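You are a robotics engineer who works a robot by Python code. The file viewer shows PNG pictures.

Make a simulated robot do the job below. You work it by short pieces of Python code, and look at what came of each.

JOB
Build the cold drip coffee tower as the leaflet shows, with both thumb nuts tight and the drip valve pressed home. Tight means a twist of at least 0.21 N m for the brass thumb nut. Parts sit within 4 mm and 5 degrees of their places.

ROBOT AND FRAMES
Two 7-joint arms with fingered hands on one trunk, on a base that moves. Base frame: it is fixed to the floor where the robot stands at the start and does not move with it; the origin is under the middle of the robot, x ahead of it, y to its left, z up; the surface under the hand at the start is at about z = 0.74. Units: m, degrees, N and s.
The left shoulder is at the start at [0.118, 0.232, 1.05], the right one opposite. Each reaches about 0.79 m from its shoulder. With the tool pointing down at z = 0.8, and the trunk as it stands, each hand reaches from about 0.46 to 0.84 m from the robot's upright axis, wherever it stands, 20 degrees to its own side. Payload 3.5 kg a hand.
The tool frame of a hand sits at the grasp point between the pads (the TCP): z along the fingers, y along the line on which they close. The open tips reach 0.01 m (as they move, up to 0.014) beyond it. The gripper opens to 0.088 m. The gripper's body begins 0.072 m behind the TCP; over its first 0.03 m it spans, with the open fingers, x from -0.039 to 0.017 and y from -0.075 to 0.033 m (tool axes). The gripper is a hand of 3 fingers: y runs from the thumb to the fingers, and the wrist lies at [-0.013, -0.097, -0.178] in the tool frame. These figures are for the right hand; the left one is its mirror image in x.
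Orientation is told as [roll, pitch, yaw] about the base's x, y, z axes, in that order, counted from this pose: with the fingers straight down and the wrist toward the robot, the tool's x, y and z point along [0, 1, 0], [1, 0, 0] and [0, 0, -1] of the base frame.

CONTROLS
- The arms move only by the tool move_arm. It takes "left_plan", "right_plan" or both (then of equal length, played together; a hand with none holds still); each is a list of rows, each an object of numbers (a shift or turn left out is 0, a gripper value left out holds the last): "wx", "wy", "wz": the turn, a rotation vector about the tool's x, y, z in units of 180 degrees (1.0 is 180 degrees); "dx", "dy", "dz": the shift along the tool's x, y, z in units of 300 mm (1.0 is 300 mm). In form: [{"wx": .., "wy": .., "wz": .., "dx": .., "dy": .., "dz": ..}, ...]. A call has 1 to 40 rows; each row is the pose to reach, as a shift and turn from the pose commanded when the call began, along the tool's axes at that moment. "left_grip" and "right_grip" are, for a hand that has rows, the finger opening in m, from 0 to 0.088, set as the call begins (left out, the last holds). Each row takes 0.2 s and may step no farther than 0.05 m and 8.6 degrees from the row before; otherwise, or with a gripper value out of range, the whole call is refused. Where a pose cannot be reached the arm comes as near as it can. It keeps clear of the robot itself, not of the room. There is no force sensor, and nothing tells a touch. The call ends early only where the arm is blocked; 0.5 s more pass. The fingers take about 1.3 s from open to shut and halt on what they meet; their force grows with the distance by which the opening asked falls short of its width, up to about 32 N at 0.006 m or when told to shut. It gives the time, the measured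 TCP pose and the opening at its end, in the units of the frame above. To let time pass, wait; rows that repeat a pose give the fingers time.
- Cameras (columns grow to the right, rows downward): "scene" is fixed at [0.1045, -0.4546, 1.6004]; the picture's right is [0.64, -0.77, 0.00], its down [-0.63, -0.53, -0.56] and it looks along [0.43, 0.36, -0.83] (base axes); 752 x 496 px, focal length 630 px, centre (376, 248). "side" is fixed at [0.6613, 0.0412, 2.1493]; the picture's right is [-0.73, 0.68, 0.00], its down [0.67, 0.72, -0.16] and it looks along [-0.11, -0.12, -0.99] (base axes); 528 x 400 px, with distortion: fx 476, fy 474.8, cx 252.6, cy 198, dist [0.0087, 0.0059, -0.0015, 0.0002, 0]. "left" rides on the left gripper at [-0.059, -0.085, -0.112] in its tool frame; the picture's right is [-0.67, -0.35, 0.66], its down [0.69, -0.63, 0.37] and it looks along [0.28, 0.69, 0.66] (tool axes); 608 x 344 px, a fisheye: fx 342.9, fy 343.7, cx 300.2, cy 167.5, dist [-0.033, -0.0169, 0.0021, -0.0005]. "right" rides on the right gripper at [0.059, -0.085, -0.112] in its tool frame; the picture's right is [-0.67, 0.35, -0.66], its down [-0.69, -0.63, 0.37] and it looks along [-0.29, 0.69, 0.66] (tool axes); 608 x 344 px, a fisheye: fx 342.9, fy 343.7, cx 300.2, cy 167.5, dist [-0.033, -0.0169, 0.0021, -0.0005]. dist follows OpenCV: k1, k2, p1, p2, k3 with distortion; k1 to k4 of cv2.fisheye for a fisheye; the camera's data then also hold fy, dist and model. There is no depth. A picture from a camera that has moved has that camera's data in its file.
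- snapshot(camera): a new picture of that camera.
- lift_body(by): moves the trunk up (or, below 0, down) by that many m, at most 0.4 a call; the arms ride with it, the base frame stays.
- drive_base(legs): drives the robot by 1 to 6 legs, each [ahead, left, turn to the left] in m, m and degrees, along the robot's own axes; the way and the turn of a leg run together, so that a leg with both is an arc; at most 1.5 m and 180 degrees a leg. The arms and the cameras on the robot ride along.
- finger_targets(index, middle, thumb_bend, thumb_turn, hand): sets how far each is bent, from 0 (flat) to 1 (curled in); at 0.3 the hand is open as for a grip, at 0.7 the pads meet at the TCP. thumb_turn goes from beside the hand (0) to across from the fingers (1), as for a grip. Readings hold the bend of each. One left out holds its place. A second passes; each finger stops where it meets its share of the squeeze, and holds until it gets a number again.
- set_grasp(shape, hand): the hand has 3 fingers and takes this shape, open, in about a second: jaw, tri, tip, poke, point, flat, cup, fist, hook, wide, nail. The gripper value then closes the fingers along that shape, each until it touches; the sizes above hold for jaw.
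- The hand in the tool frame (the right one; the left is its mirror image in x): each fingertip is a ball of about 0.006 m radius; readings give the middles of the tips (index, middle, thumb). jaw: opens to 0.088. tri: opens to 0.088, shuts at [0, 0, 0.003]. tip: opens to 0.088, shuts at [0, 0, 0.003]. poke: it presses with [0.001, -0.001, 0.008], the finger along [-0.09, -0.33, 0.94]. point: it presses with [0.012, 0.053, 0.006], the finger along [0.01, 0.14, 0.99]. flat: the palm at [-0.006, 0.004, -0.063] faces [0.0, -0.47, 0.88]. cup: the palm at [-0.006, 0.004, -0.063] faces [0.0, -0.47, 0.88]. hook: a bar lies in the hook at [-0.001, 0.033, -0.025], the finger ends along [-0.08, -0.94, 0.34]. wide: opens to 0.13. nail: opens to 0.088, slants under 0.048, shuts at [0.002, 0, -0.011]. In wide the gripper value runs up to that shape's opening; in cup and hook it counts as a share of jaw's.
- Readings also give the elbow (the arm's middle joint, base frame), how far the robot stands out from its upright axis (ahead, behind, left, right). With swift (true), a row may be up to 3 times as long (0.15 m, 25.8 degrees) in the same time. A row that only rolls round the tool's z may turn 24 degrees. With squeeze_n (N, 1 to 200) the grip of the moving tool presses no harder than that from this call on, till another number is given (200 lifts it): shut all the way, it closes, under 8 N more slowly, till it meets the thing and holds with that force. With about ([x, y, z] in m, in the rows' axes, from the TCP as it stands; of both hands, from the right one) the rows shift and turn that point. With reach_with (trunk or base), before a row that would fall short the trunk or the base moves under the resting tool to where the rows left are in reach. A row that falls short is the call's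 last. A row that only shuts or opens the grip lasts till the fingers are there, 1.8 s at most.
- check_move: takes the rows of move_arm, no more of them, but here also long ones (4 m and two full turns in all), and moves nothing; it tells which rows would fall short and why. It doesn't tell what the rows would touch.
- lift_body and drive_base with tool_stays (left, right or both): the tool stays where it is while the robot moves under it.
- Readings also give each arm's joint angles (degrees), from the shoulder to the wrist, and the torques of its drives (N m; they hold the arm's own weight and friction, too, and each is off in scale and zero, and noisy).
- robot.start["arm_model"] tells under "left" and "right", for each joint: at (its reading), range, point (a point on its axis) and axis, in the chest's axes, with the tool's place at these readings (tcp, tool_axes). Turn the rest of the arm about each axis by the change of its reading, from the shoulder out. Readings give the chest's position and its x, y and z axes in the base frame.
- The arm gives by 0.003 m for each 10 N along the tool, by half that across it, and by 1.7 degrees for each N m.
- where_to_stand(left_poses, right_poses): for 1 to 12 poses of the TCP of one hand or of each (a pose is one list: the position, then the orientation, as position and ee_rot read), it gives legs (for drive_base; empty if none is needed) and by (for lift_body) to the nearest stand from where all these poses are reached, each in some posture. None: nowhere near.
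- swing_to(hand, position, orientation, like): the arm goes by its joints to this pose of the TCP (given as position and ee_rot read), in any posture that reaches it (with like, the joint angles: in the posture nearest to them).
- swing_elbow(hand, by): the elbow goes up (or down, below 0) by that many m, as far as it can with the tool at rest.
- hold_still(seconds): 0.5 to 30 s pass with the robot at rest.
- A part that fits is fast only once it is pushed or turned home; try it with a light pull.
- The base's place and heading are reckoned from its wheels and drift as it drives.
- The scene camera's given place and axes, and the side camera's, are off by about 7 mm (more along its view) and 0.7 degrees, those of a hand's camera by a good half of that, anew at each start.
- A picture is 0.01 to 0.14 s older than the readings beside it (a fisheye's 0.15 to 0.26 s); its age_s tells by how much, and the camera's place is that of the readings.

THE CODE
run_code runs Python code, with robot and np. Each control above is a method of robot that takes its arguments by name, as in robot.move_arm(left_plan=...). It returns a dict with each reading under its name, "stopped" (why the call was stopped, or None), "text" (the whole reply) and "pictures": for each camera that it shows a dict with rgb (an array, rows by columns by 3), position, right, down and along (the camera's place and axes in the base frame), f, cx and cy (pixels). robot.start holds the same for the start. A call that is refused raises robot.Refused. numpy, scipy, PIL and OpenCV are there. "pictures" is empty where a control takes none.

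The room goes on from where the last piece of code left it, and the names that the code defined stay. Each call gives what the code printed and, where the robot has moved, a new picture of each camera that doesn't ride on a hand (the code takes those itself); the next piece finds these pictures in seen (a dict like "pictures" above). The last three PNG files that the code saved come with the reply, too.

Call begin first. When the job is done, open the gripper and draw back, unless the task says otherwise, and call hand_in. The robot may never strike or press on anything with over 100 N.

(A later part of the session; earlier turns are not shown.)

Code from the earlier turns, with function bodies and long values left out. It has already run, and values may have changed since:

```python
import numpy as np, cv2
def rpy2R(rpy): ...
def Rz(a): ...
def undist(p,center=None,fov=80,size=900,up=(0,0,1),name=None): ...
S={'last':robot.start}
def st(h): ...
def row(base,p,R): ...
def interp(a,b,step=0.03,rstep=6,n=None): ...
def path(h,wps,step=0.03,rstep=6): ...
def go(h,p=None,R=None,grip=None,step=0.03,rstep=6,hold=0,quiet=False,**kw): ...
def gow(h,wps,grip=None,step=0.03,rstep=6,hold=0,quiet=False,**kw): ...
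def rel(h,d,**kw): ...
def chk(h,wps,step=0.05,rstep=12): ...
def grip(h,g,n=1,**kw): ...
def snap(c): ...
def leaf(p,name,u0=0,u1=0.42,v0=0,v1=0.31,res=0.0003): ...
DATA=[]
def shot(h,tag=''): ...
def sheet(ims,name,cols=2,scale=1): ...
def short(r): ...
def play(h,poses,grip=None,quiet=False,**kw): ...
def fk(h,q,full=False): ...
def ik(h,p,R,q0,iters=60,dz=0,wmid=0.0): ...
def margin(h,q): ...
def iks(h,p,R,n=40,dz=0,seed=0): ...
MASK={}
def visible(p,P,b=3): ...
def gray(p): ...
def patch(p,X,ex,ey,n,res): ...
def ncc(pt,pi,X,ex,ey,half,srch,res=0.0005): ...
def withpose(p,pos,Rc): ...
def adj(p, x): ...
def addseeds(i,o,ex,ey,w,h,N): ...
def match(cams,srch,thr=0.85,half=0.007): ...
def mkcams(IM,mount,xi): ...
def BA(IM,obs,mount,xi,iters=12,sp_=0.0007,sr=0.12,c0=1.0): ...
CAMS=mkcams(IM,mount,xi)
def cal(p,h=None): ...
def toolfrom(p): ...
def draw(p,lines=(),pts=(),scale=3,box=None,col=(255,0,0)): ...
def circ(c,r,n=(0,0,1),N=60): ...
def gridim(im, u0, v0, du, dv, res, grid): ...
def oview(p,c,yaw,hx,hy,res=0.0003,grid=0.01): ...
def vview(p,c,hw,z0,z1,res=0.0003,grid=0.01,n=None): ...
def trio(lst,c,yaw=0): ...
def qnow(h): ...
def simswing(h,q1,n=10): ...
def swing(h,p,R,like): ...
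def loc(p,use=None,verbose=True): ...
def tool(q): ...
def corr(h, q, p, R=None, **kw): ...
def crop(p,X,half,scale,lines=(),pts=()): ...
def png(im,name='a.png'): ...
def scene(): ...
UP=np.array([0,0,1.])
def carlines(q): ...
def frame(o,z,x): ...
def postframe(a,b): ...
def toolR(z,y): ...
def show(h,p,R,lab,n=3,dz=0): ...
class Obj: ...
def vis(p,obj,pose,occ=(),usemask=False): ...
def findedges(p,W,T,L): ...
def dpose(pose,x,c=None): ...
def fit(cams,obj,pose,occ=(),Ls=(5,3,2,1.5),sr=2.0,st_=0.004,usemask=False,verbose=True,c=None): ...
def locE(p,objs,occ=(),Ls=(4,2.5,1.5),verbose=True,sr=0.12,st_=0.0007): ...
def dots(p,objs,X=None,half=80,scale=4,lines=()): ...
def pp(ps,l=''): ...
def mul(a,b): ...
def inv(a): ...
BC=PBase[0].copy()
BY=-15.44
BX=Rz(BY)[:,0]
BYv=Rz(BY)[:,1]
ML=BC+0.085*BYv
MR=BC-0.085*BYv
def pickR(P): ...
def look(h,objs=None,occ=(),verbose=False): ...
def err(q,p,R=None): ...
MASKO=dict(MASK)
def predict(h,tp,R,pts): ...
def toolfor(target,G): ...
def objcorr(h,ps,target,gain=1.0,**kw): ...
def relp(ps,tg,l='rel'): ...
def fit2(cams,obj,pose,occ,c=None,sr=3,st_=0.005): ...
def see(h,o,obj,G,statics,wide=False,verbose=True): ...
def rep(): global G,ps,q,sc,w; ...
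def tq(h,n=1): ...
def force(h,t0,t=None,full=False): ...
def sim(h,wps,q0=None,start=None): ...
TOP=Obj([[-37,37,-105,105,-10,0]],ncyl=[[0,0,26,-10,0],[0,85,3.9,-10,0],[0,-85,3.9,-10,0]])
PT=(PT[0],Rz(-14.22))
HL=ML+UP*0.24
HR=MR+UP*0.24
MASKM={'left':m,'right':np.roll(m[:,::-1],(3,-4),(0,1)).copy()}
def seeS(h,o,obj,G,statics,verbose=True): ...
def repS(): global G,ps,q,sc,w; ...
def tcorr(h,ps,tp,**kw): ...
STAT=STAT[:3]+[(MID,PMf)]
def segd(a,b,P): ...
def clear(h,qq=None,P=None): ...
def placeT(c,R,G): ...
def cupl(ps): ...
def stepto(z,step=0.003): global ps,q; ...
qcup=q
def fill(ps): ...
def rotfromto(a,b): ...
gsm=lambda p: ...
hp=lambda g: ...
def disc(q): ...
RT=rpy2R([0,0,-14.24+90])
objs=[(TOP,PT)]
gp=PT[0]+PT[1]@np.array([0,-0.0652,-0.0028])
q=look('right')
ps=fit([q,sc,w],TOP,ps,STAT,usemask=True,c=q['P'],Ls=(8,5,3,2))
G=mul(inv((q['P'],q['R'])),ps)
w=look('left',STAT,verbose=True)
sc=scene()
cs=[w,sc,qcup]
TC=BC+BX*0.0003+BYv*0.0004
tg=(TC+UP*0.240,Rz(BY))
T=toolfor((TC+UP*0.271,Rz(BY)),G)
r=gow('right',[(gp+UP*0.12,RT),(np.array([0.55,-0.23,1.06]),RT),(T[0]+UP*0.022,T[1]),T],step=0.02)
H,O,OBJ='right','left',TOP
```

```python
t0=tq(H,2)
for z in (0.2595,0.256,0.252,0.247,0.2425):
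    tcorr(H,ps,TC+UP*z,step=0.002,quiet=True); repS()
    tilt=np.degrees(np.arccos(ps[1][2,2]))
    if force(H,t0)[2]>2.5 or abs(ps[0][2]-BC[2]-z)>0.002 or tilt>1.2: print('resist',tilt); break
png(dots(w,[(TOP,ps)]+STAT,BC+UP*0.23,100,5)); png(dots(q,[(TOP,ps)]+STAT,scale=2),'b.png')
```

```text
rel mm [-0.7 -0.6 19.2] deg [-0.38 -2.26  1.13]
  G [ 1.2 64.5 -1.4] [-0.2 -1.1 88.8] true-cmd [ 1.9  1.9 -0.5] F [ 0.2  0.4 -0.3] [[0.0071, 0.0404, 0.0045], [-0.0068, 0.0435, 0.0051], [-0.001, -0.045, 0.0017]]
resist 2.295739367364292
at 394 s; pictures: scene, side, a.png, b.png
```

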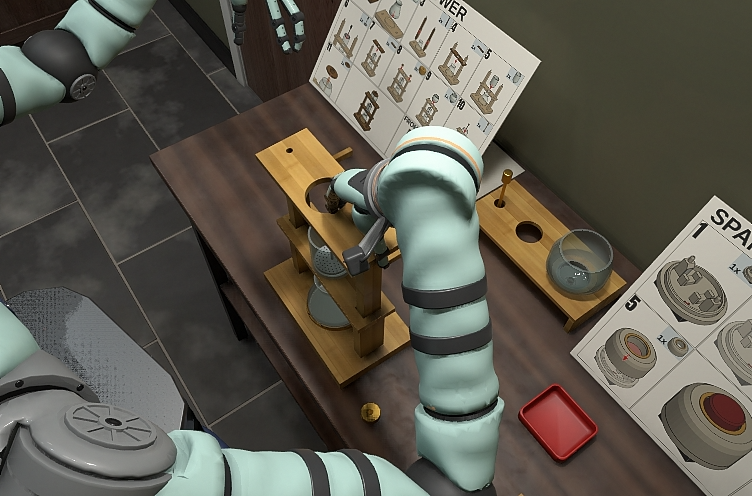

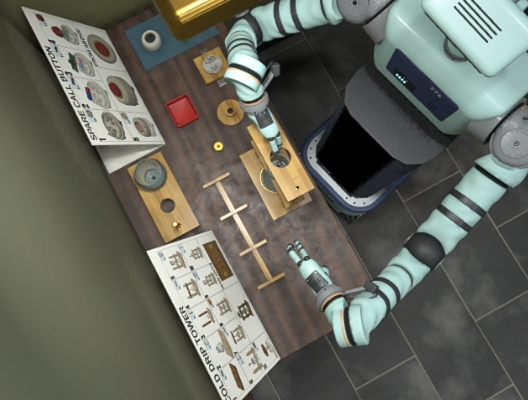

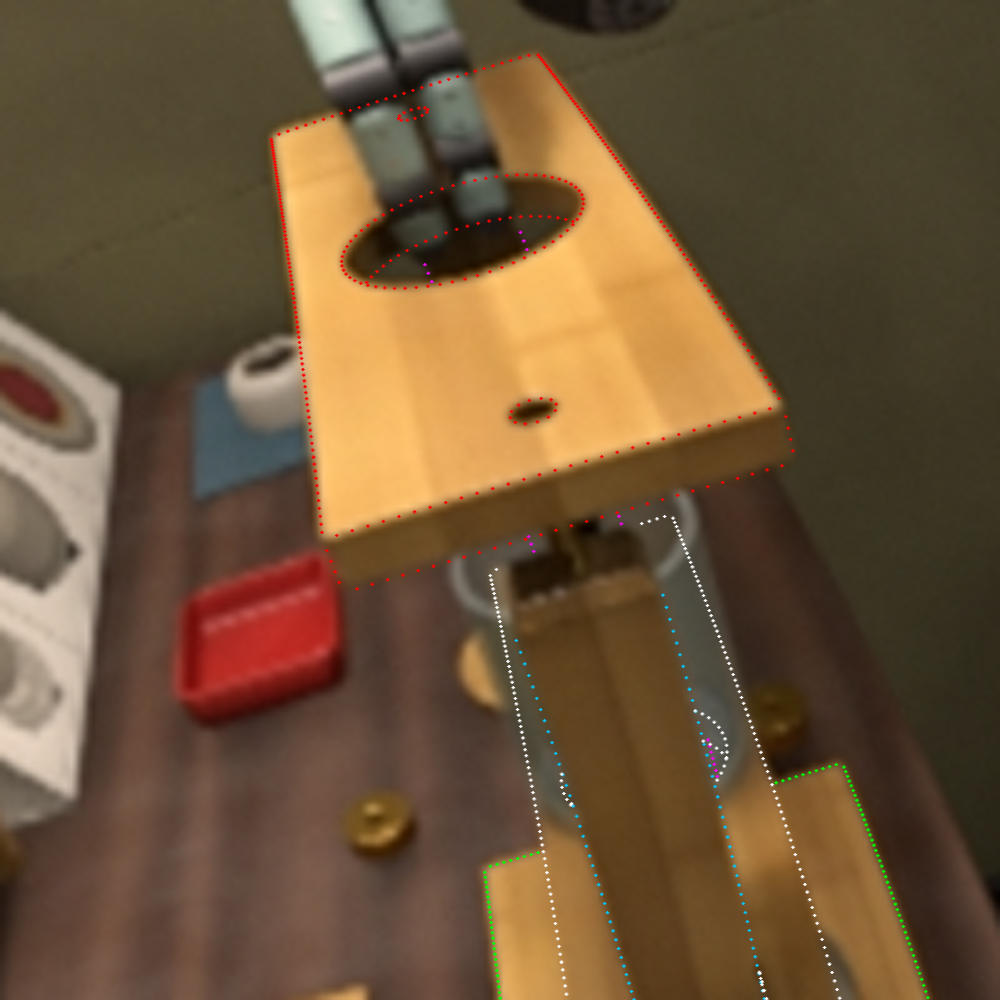

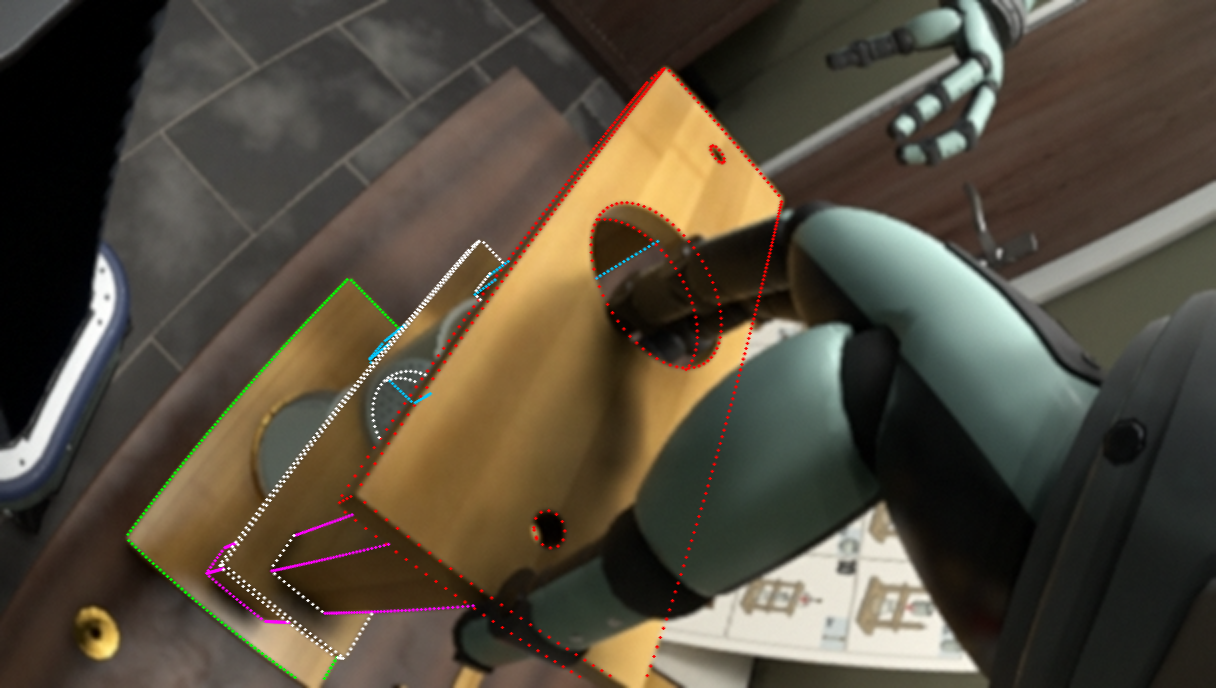

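```python
repS(); repS()
objcorr(H,ps,(TC+UP*0.2605,Rz(BY)),step=0.003,rstep=1,quiet=True); repS()
```

```text
rel mm [-0.2 -0.7 19.1] deg [-0.61 -1.73  0.37]
  G [ 0.6 64.2 -1.6] [ 0.  -1.6 89.7] true-cmd [ 1.9  2.  -0.5] F [ 0.3  0.9 -0.4] [[0.0067, 0.0413, 0.0038], [-0.0068, 0.0435, 0.0051], [0.0008, -0.0461, 0.0023]]
rel mm [-0.3 -0.8 19.1] deg [-0.61 -1.72  0.35]
  G [ 0.6 64.1 -1.7] [ 0.  -1.7 89.8] true-cmd [ 1.9  1.9 -0.5] F [ 0.7  1.1 -1. ] [[0.0067, 0.0413, 0.0038], [-0.0068, 0.0435, 0.0051], [0.0008, -0.0461, 0.0023]]
rel mm [-0.1 -0.  20.5] deg [-0.13 -0.25 -0.22]
  G [ 0.6 64.1 -1.7] [-0.  -1.7 89.8] true-cmd [ 1.6  2.2 -0.4] F [0.  0.3 0.1] [[0.0067, 0.0413, 0.0038], [-0.0068, 0.0435, 0.0051], [0.0008, -0.0461, 0.0023]]
at 397 s; pictures: scene, side
```

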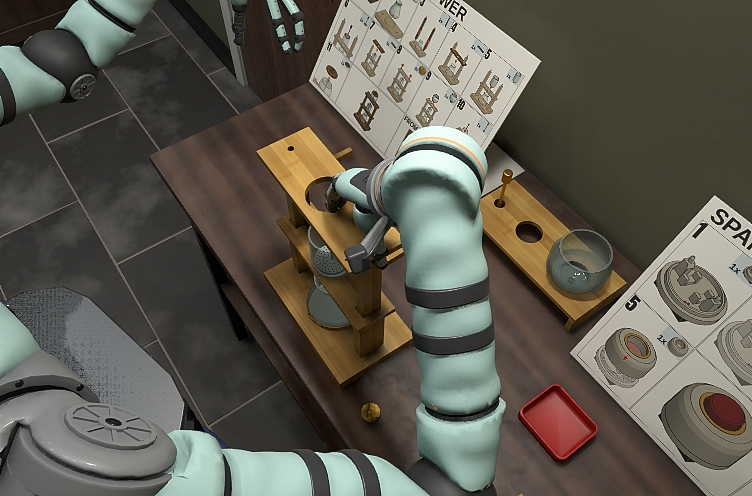

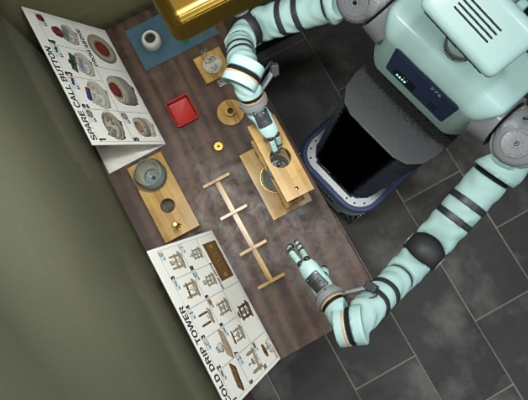

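```python
for z in (0.2555,0.251,0.246,0.242):
    tcorr(H,ps,TC+UP*z,step=0.002,quiet=True); repS()
    if force(H,t0)[2]>2.5 or abs(ps[0][2]-BC[2]-z)>0.002 or abs(ps[1][2,1])>0.02: print('resist'); break
png(dots(w,[(TOP,ps)]+STAT,BC+UP*0.23,100,5)); png(dots(q,[(TOP,ps)]+STAT,scale=2),'b.png')
```

```text
rel mm [-0.1  1.1 15.2] deg [-0.22  1.31  0.01]
  G [ 0.8 64.2 -1.6] [ 1.  -1.1 89.6] true-cmd [1.7 2.7 0. ] F [-0.2 -0.3  0.2] [[0.0083, 0.0407, 0.0039], [-0.0068, 0.0435, 0.0051], [-0.0003, -0.0449, 0.0022]]
rel mm [-0.1 -0.2 11.3] deg [-0.15  0.8   0.02]
  G [ 0.9 64.4 -1.3] [ 1.2 -0.7 89.5] true-cmd [ 1.6  2.5 -0.1] F [ 0.4 -0.1 -0.9] [[0.0083, 0.0407, 0.0039], [-0.0068, 0.0435, 0.0051], [-0.0003, -0.0449, 0.0022]]
rel mm [ 0.2 -0.5  5.4] deg [-0.22  1.13 -0.54]
  G [ 0.4 64.5 -1.4] [ 1.3 -0.6 90.1] true-cmd [ 1.3  1.9 -0.6] F [ 0.4  0.3 -0.8] [[0.0068, 0.0425, 0.0044], [-0.0068, 0.0435, 0.0051], [0.001, -0.0455, 0.0023]]
rel mm [-0.1  0.5  3.2] deg [-0.17  1.18  0.07]
  G [ 0.4 64.6 -1.3] [ 1.4 -0.4 90. ] true-cmd [1.4 2.1 0.8] F [ 0.9  0.2 -0.5] [[0.0068, 0.0425, 0.0044], [-0.0068, 0.0435, 0.0051], [0.0004, -0.0447, 0.0023]]
at 405 s; pictures: scene, side, a.png, b.png
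```

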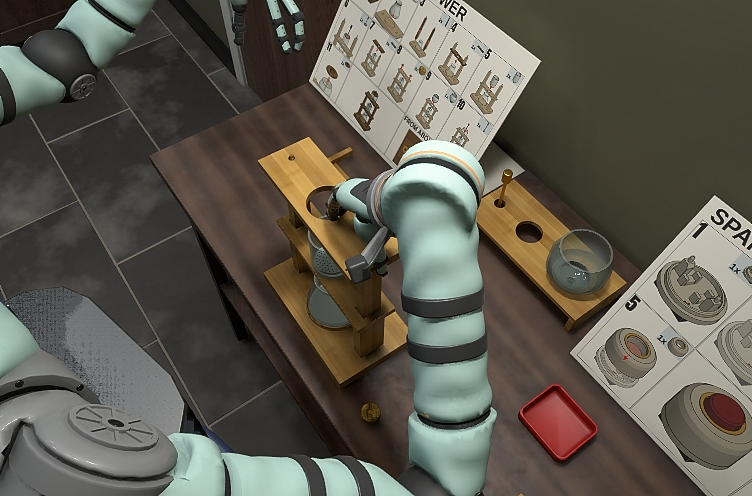

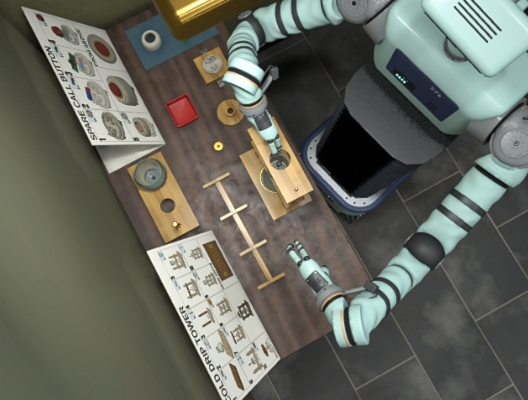

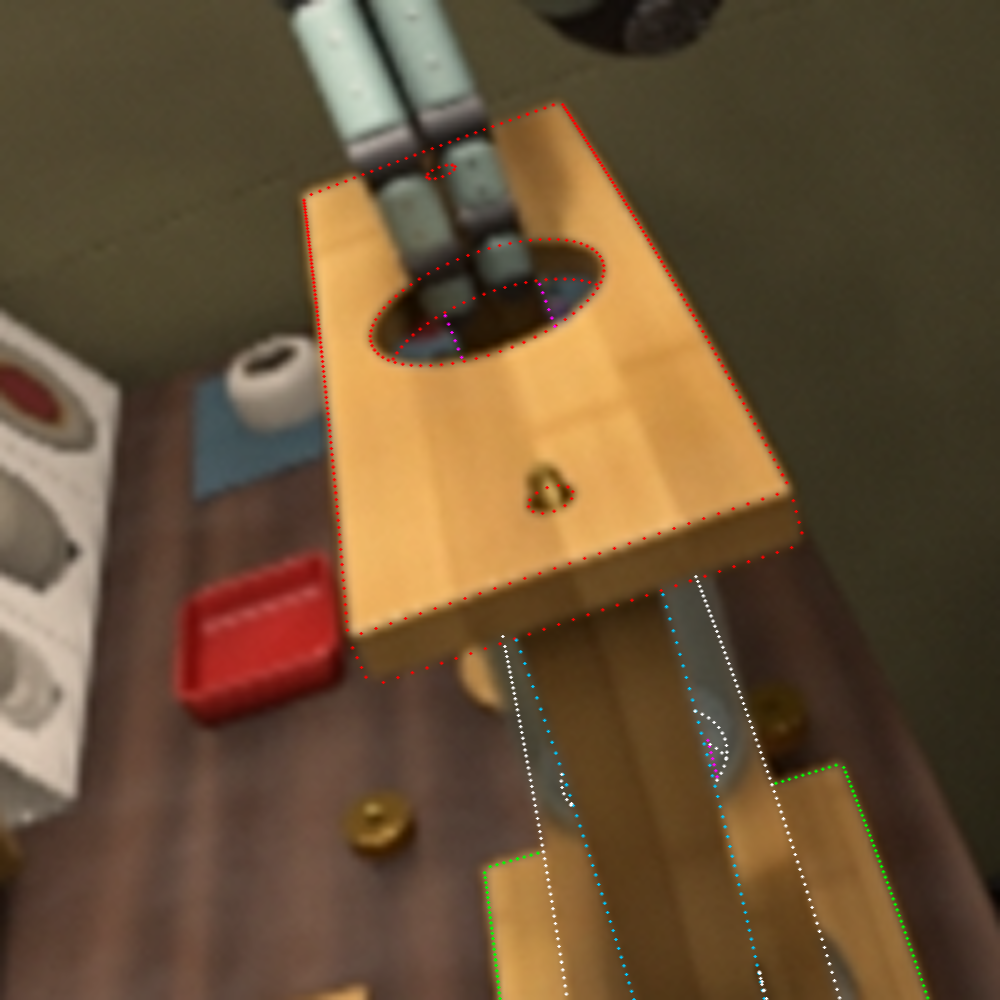

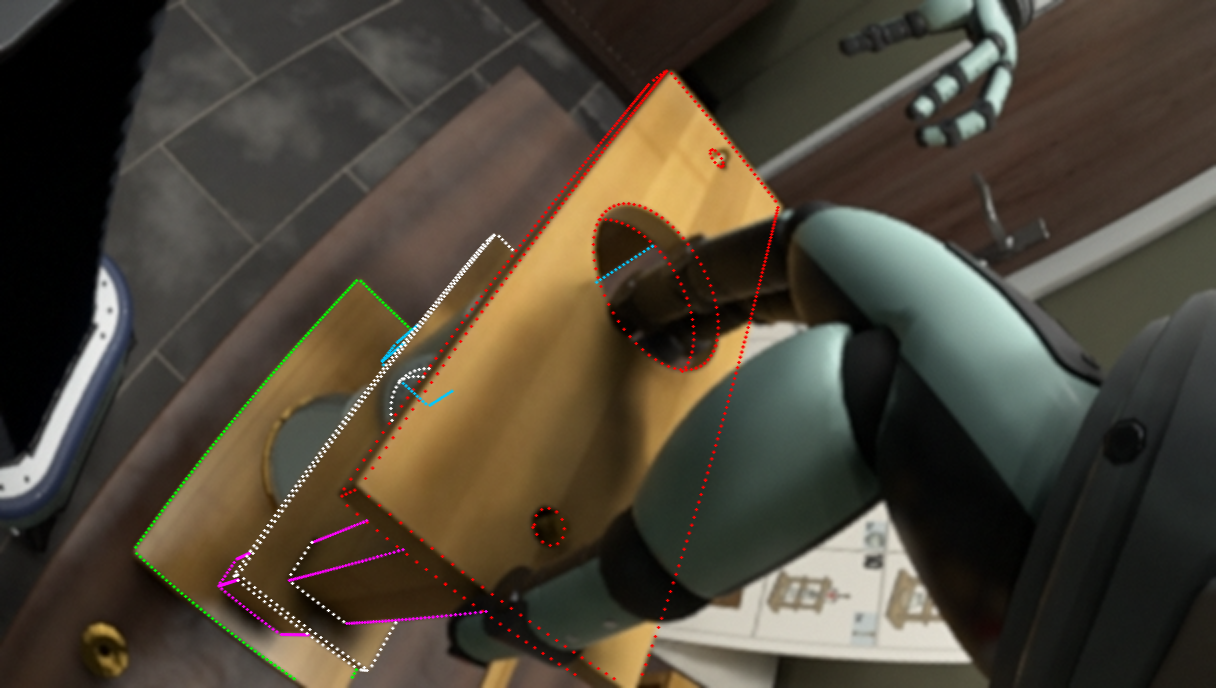

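```python
tcorr(H,ps,TC+UP*0.240,step=0.002); repS()
```

```text
right t 405.7 pos [ 0.4182 -0.1698  1.005 ] rpy [0.2, -1.3, 74.2] gap 0.0756 err mm [3.8 2.5 0.8] deg [ 0.1 -0.   0. ]
   q [40.0, 40.5, -4.9, 121.0, 124.0, -124.4, 25.6] tq [10.96, 4.96, 3.86, 2.54, 0.18, 0.31, -0.04] bend [0.37, 0.36, 0.36, 0.99] elbow [0.2409, -0.4071, 0.9862]
rel mm [ 0.9  0.9 -0.1] deg [-0.14  1.09  0.13]
  G [ 0.8 64.6 -1.2] [ 1.4 -0.5 89.3] true-cmd [2.7 3.1 0.3] F [ 0.2  0.2 -0.6] [[0.0068, 0.0425, 0.0044], [-0.0068, 0.0435, 0.0051], [-0.001, -0.0451, 0.0022]]
at 407 s; pictures: scene, side
```

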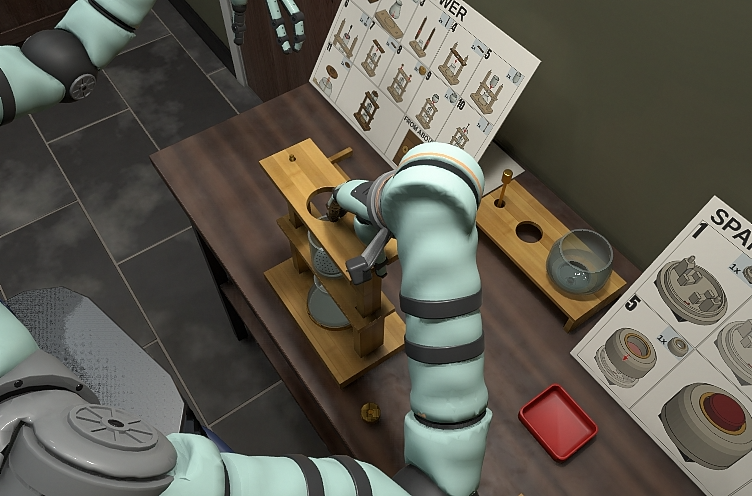

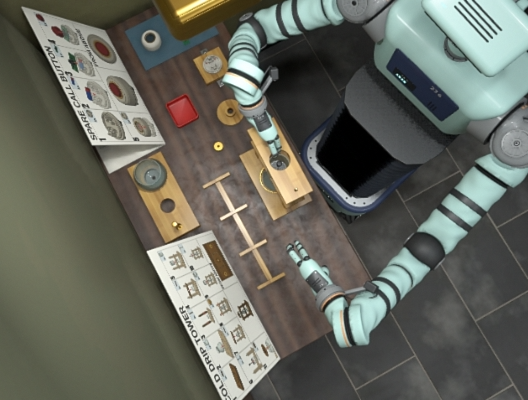

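```python
rel('right',[0,0,-0.0012]); repS()
```

```text
right t 407.2 pos [ 0.4164 -0.1691  1.0033] rpy [0.1, -1.3, 74.1] gap 0.0755 err mm [2.  3.2 0.3] deg [ 0.  -0.1 -0.1]
   q [39.7, 40.4, -4.9, 121.3, 123.7, -124.3, 25.6] tq [10.32, 4.24, 3.53, 2.17, 0.27, 0.24, 0.01] bend [0.37, 0.36, 0.36, 0.98] elbow [0.2403, -0.407, 0.9839]
rel mm [ 0.1  1.1 -0.9] deg [ 0.09  0.64 -0.4 ]
  G [ 0.4 64.7 -1.4] [ 0.7 -0.8 90. ] true-cmd [1.8 3.5 0.3] F [ 0.3 -0.3  2. ] [[0.0068, 0.0425, 0.0044], [-0.0068, 0.0435, 0.0051], [0.0004, -0.0447, 0.002]]
at 408 s; pictures: scene, side
```

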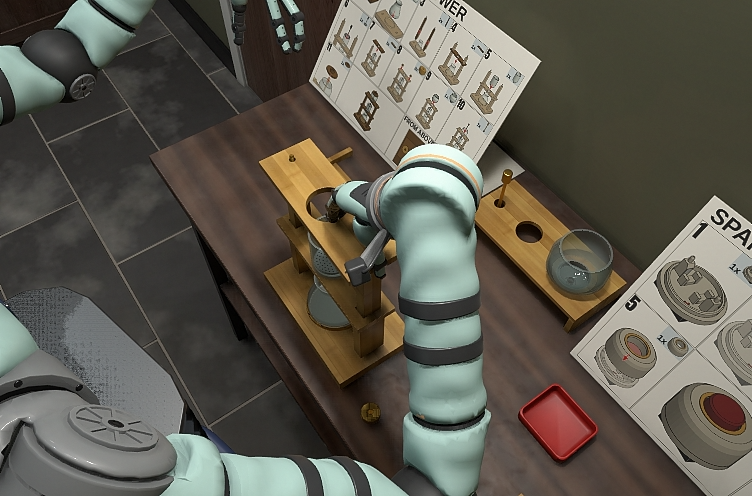

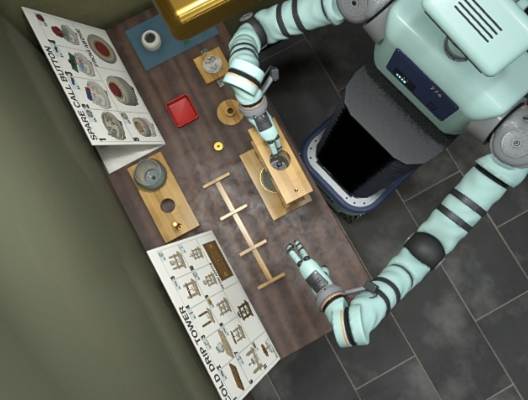

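```python
grip('right',0.088)
rel('right',[0,0,0.06],step=0.015)
qr=look('right'); ql=look('left')
png(qr['rgb'],'a.png') if False else None
import inspect
print(qr.keys())
```

```text
right t 409.6 pos [ 0.4164 -0.1691  1.003 ] rpy [0.1, -1.3, 74.1] gap 0.0853 err mm [ 2.   3.2 -0. ] deg [ 0.  -0.1 -0.1]
   q [39.6, 40.3, -4.9, 121.2, 123.7, -124.3, 25.5] tq [10.64, 4.65, 3.82, 2.26, 0.13, 0.17, -0.06] bend [0.3, 0.31, 0.13, 0.97] elbow [0.2403, -0.407, 0.9839]
right t 410.9 pos [ 0.4159 -0.1693  1.0626] rpy [0.0, -1.3, 74.2] gap 0.0853 err mm [ 1.5  3.  -0.4] deg [ 0.  -0.2 -0. ]
   q [49.4, 47.3, -6.2, 120.1, 132.4, -123.2, 31.7] tq [10.84, 4.59, 4.1, 1.57, -0.07, 0.21, -0.01] bend [0.3, 0.31, 0.07, 0.97] elbow [0.2673, -0.425, 1.0349]
dict_keys(['position', 'right', 'down', 'along', 'f', 'cx', 'cy', 'fy', 'dist', 'model', 'age_s', 'rgb', 'hand', 'tp', 'tR', 'cp', 'cR', 'tag', 'tips', 'q', 'P', 'R', 'raw', 'fz'])
at 412 s; pictures: scene, side
```

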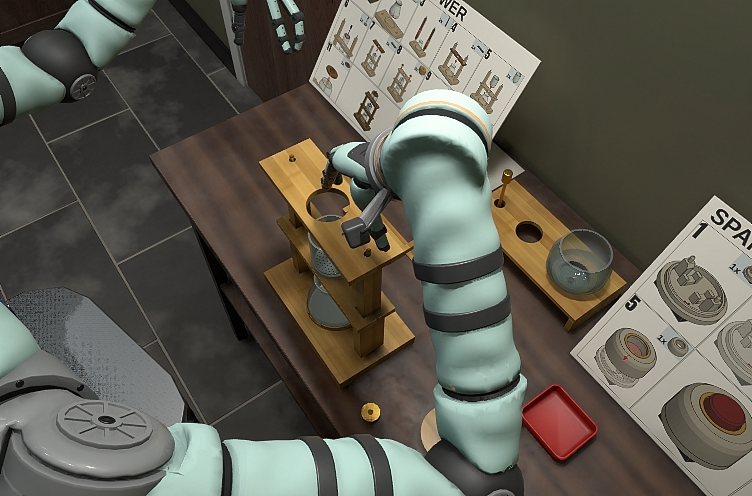

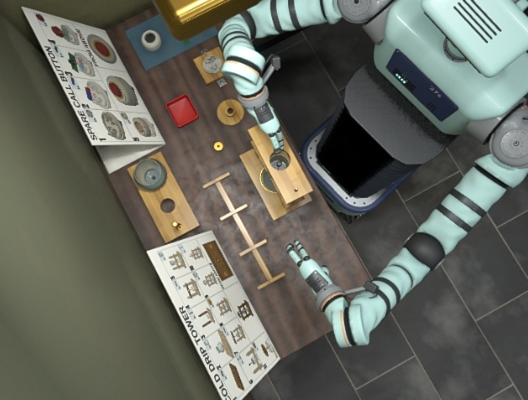

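```python
sc=scene()
print(type(sc), (sc.keys() if isinstance(sc,dict) else len(sc)))
MASK['right']=MASKO if not isinstance(MASKO,dict) else MASKO['right']
try:
    res=fit([qr,ql,sc],TOP,tg,occ=STAT,usemask=True)
    print(res)
except Exception as e:
    print('E',e)
from PIL import Image
sheet([Image.fromarray(qr['rgb']),Image.fromarray(ql['rgb'])],'a.png',cols=1,scale=2)
```

```text
<class 'dict'> dict_keys(['position', 'right', 'down', 'along', 'f', 'cx', 'cy', 'age_s', 'rgb'])
fit n [373, 349, 408] med 0.30 d deg [-0.07 -0.28 -0.55] mm [ 0.03  0.79 -1.14] sd [0.07 0.18 0.04] [0.05 0.08 0.09]
(array([ 0.4327, -0.1071,  1.0064]), array([[ 0.9613,  0.2755, -0.0049],
       [-0.2755,  0.9613,  0.0013],
       [ 0.005 ,  0.0001,  1.    ]]))
Traceback (most recent call last):
  File "code91", line 10, in <module>
    sheet([Image.fromarray(qr['rgb']),Image.fromarray(ql['rgb'])],'a.png',cols=1,scale=2)
    ~~~~~^^^^^^^^^^^^^^^^^^^^^^^^^^^^^^^^^^^^^^^^^^^^^^^^^^^^^^^^^^^^^^^^^^^^^^^^^^^^^^^^
  File "code6", line 8, in sheet
    ims=[cv2.resize(i,None,fx=scale,fy=scale,interpolation=cv2.INTER_CUBIC) if scale!=1 else i for i in ims]
         ~~~~~~~~~~^^^^^^^^^^^^^^^^^^^^^^^^^^^^^^^^^^^^^^^^^^^^^^^^^^^^^^^^
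cv2.error: OpenCV(4.12.0) :-1: error: (-5:Bad argument) in function 'resize'
> Overload resolution failed:
>  - src is not a numpy array, neither a scalar
>  - Expected Ptr<cv::UMat> for argument 'src'
at 412 s; pictures: none, as the robot has not moved
```

```python
TOPP=res
sheet([qr['rgb'],ql['rgb']],'a.png',cols=1,scale=2)
print(np.array(MASKO).shape if not isinstance(MASKO,dict) else MASKO.keys(), {k:type(v) for k,v in MASK.items()})
print([ (type(o), np.round(p[0],4)) for o,p in STAT])
```

```text
dict_keys(['left', 'right']) {'left': <class 'numpy.ndarray'>, 'right': <class 'numpy.ndarray'>}
[(<class 'Obj'>, array([ 0.4323, -0.1082,  0.7675])), (<class 'Obj'>, array([ 0.4549, -0.0262,  0.7675])), (<class 'Obj'>, array([ 0.4097, -0.1901,  0.7675])), (<class 'Obj'>, array([ 0.4324, -0.1077,  0.8825]))]
at 412 s; pictures: a.png
```

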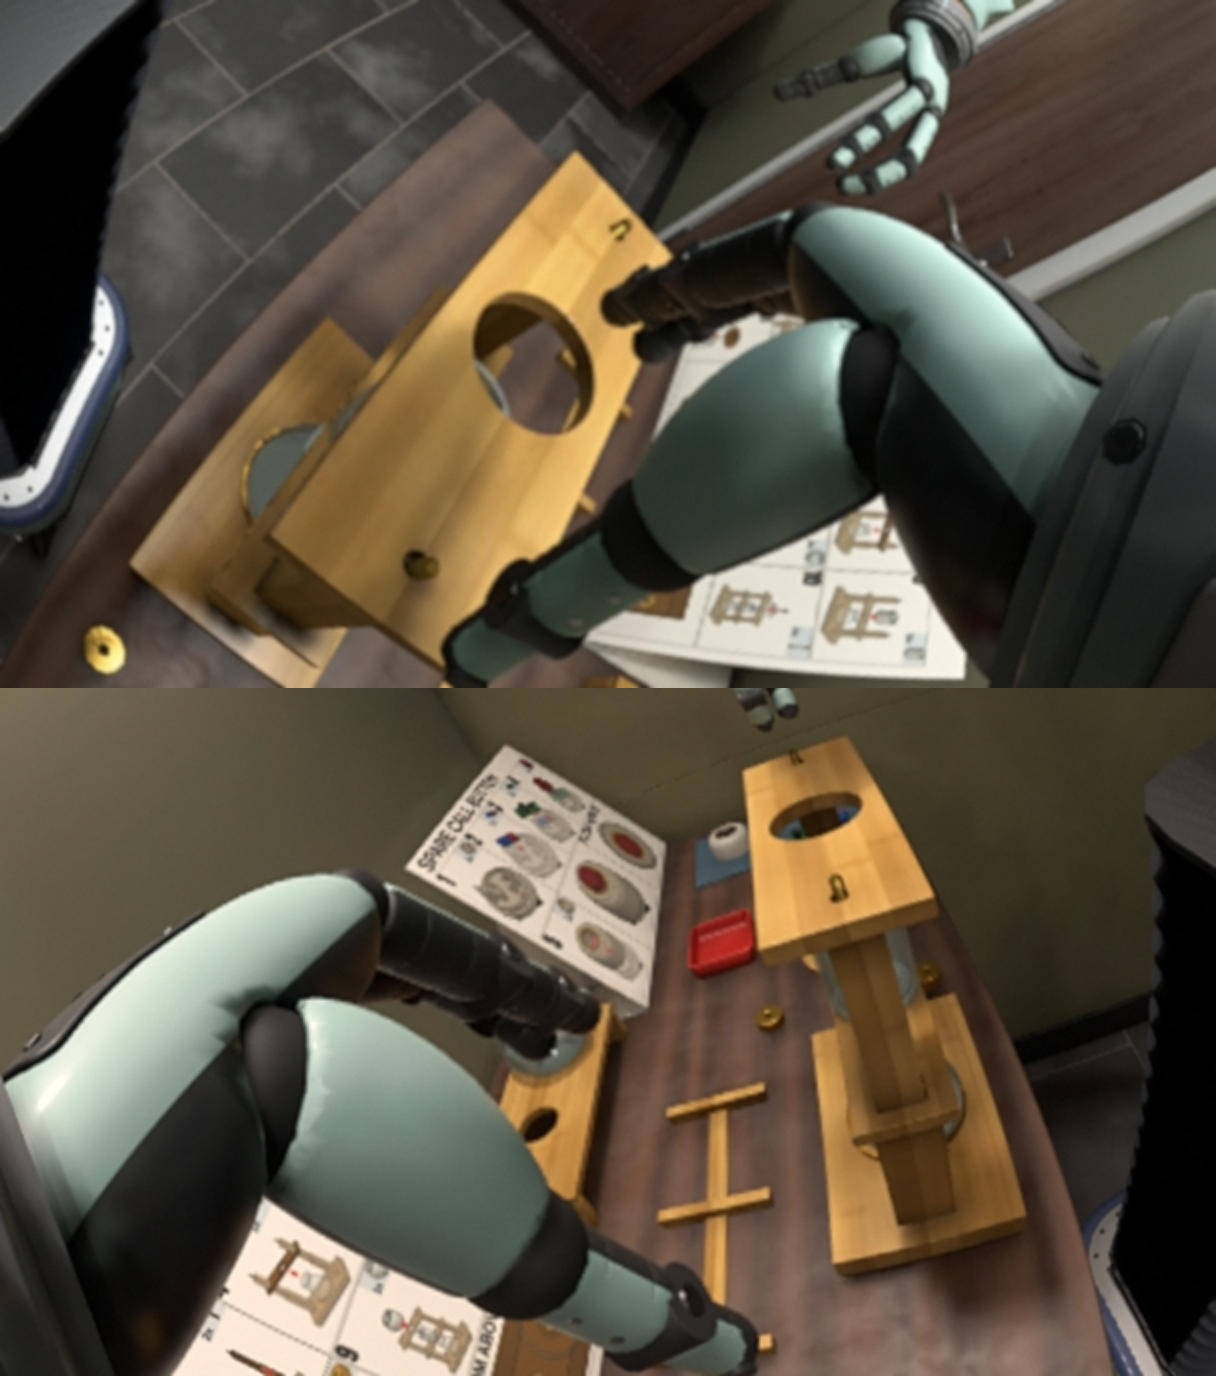

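```python
STAT.append((TOP,TOPP))
import os
print(os.getcwd(), sorted(os.listdir('.')))
print(type(CAMS), len(CAMS), type(DATA), len(DATA))
for i,c in enumerate(CAMS if isinstance(CAMS,list) else CAMS.values()):
    print(i, c.get('hand'), c.get('tag'), np.round(c['position'],3), np.round(c['along'],2))
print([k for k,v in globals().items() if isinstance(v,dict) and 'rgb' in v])
```

```text
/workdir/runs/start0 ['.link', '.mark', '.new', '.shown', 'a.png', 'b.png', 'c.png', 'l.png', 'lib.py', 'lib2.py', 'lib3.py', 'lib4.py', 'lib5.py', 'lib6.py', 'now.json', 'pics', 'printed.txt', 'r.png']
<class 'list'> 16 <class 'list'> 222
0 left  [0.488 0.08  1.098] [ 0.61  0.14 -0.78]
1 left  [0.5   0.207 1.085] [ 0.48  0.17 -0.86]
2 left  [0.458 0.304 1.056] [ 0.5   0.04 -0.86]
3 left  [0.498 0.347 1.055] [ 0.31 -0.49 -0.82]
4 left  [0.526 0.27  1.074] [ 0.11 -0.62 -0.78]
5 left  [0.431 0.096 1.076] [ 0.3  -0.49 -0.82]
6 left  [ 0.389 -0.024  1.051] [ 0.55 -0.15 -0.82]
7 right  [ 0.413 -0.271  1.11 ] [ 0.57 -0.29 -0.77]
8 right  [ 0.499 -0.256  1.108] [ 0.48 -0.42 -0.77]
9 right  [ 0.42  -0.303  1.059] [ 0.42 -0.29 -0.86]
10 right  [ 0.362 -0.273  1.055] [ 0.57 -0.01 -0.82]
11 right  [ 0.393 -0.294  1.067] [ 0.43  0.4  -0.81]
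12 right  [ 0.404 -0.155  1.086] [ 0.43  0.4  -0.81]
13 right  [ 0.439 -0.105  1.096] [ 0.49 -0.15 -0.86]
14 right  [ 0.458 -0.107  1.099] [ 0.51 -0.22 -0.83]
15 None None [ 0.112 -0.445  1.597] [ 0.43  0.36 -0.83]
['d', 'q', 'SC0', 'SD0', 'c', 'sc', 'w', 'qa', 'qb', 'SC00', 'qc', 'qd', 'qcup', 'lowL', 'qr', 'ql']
at 412 s; pictures: none, as the robot has not moved
```

```python
import cv2
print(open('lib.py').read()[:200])
for i in (0,1,2):
    undist(CAMS[i],center=np.array([0.74,0.05,0.87]),fov=75,size=1400,name='abc'[i]+'.png')
```

```text
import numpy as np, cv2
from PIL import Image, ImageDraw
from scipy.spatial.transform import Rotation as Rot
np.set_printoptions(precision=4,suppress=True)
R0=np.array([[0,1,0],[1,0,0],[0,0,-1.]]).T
at 412 s; pictures: a.png, b.png, c.png
```

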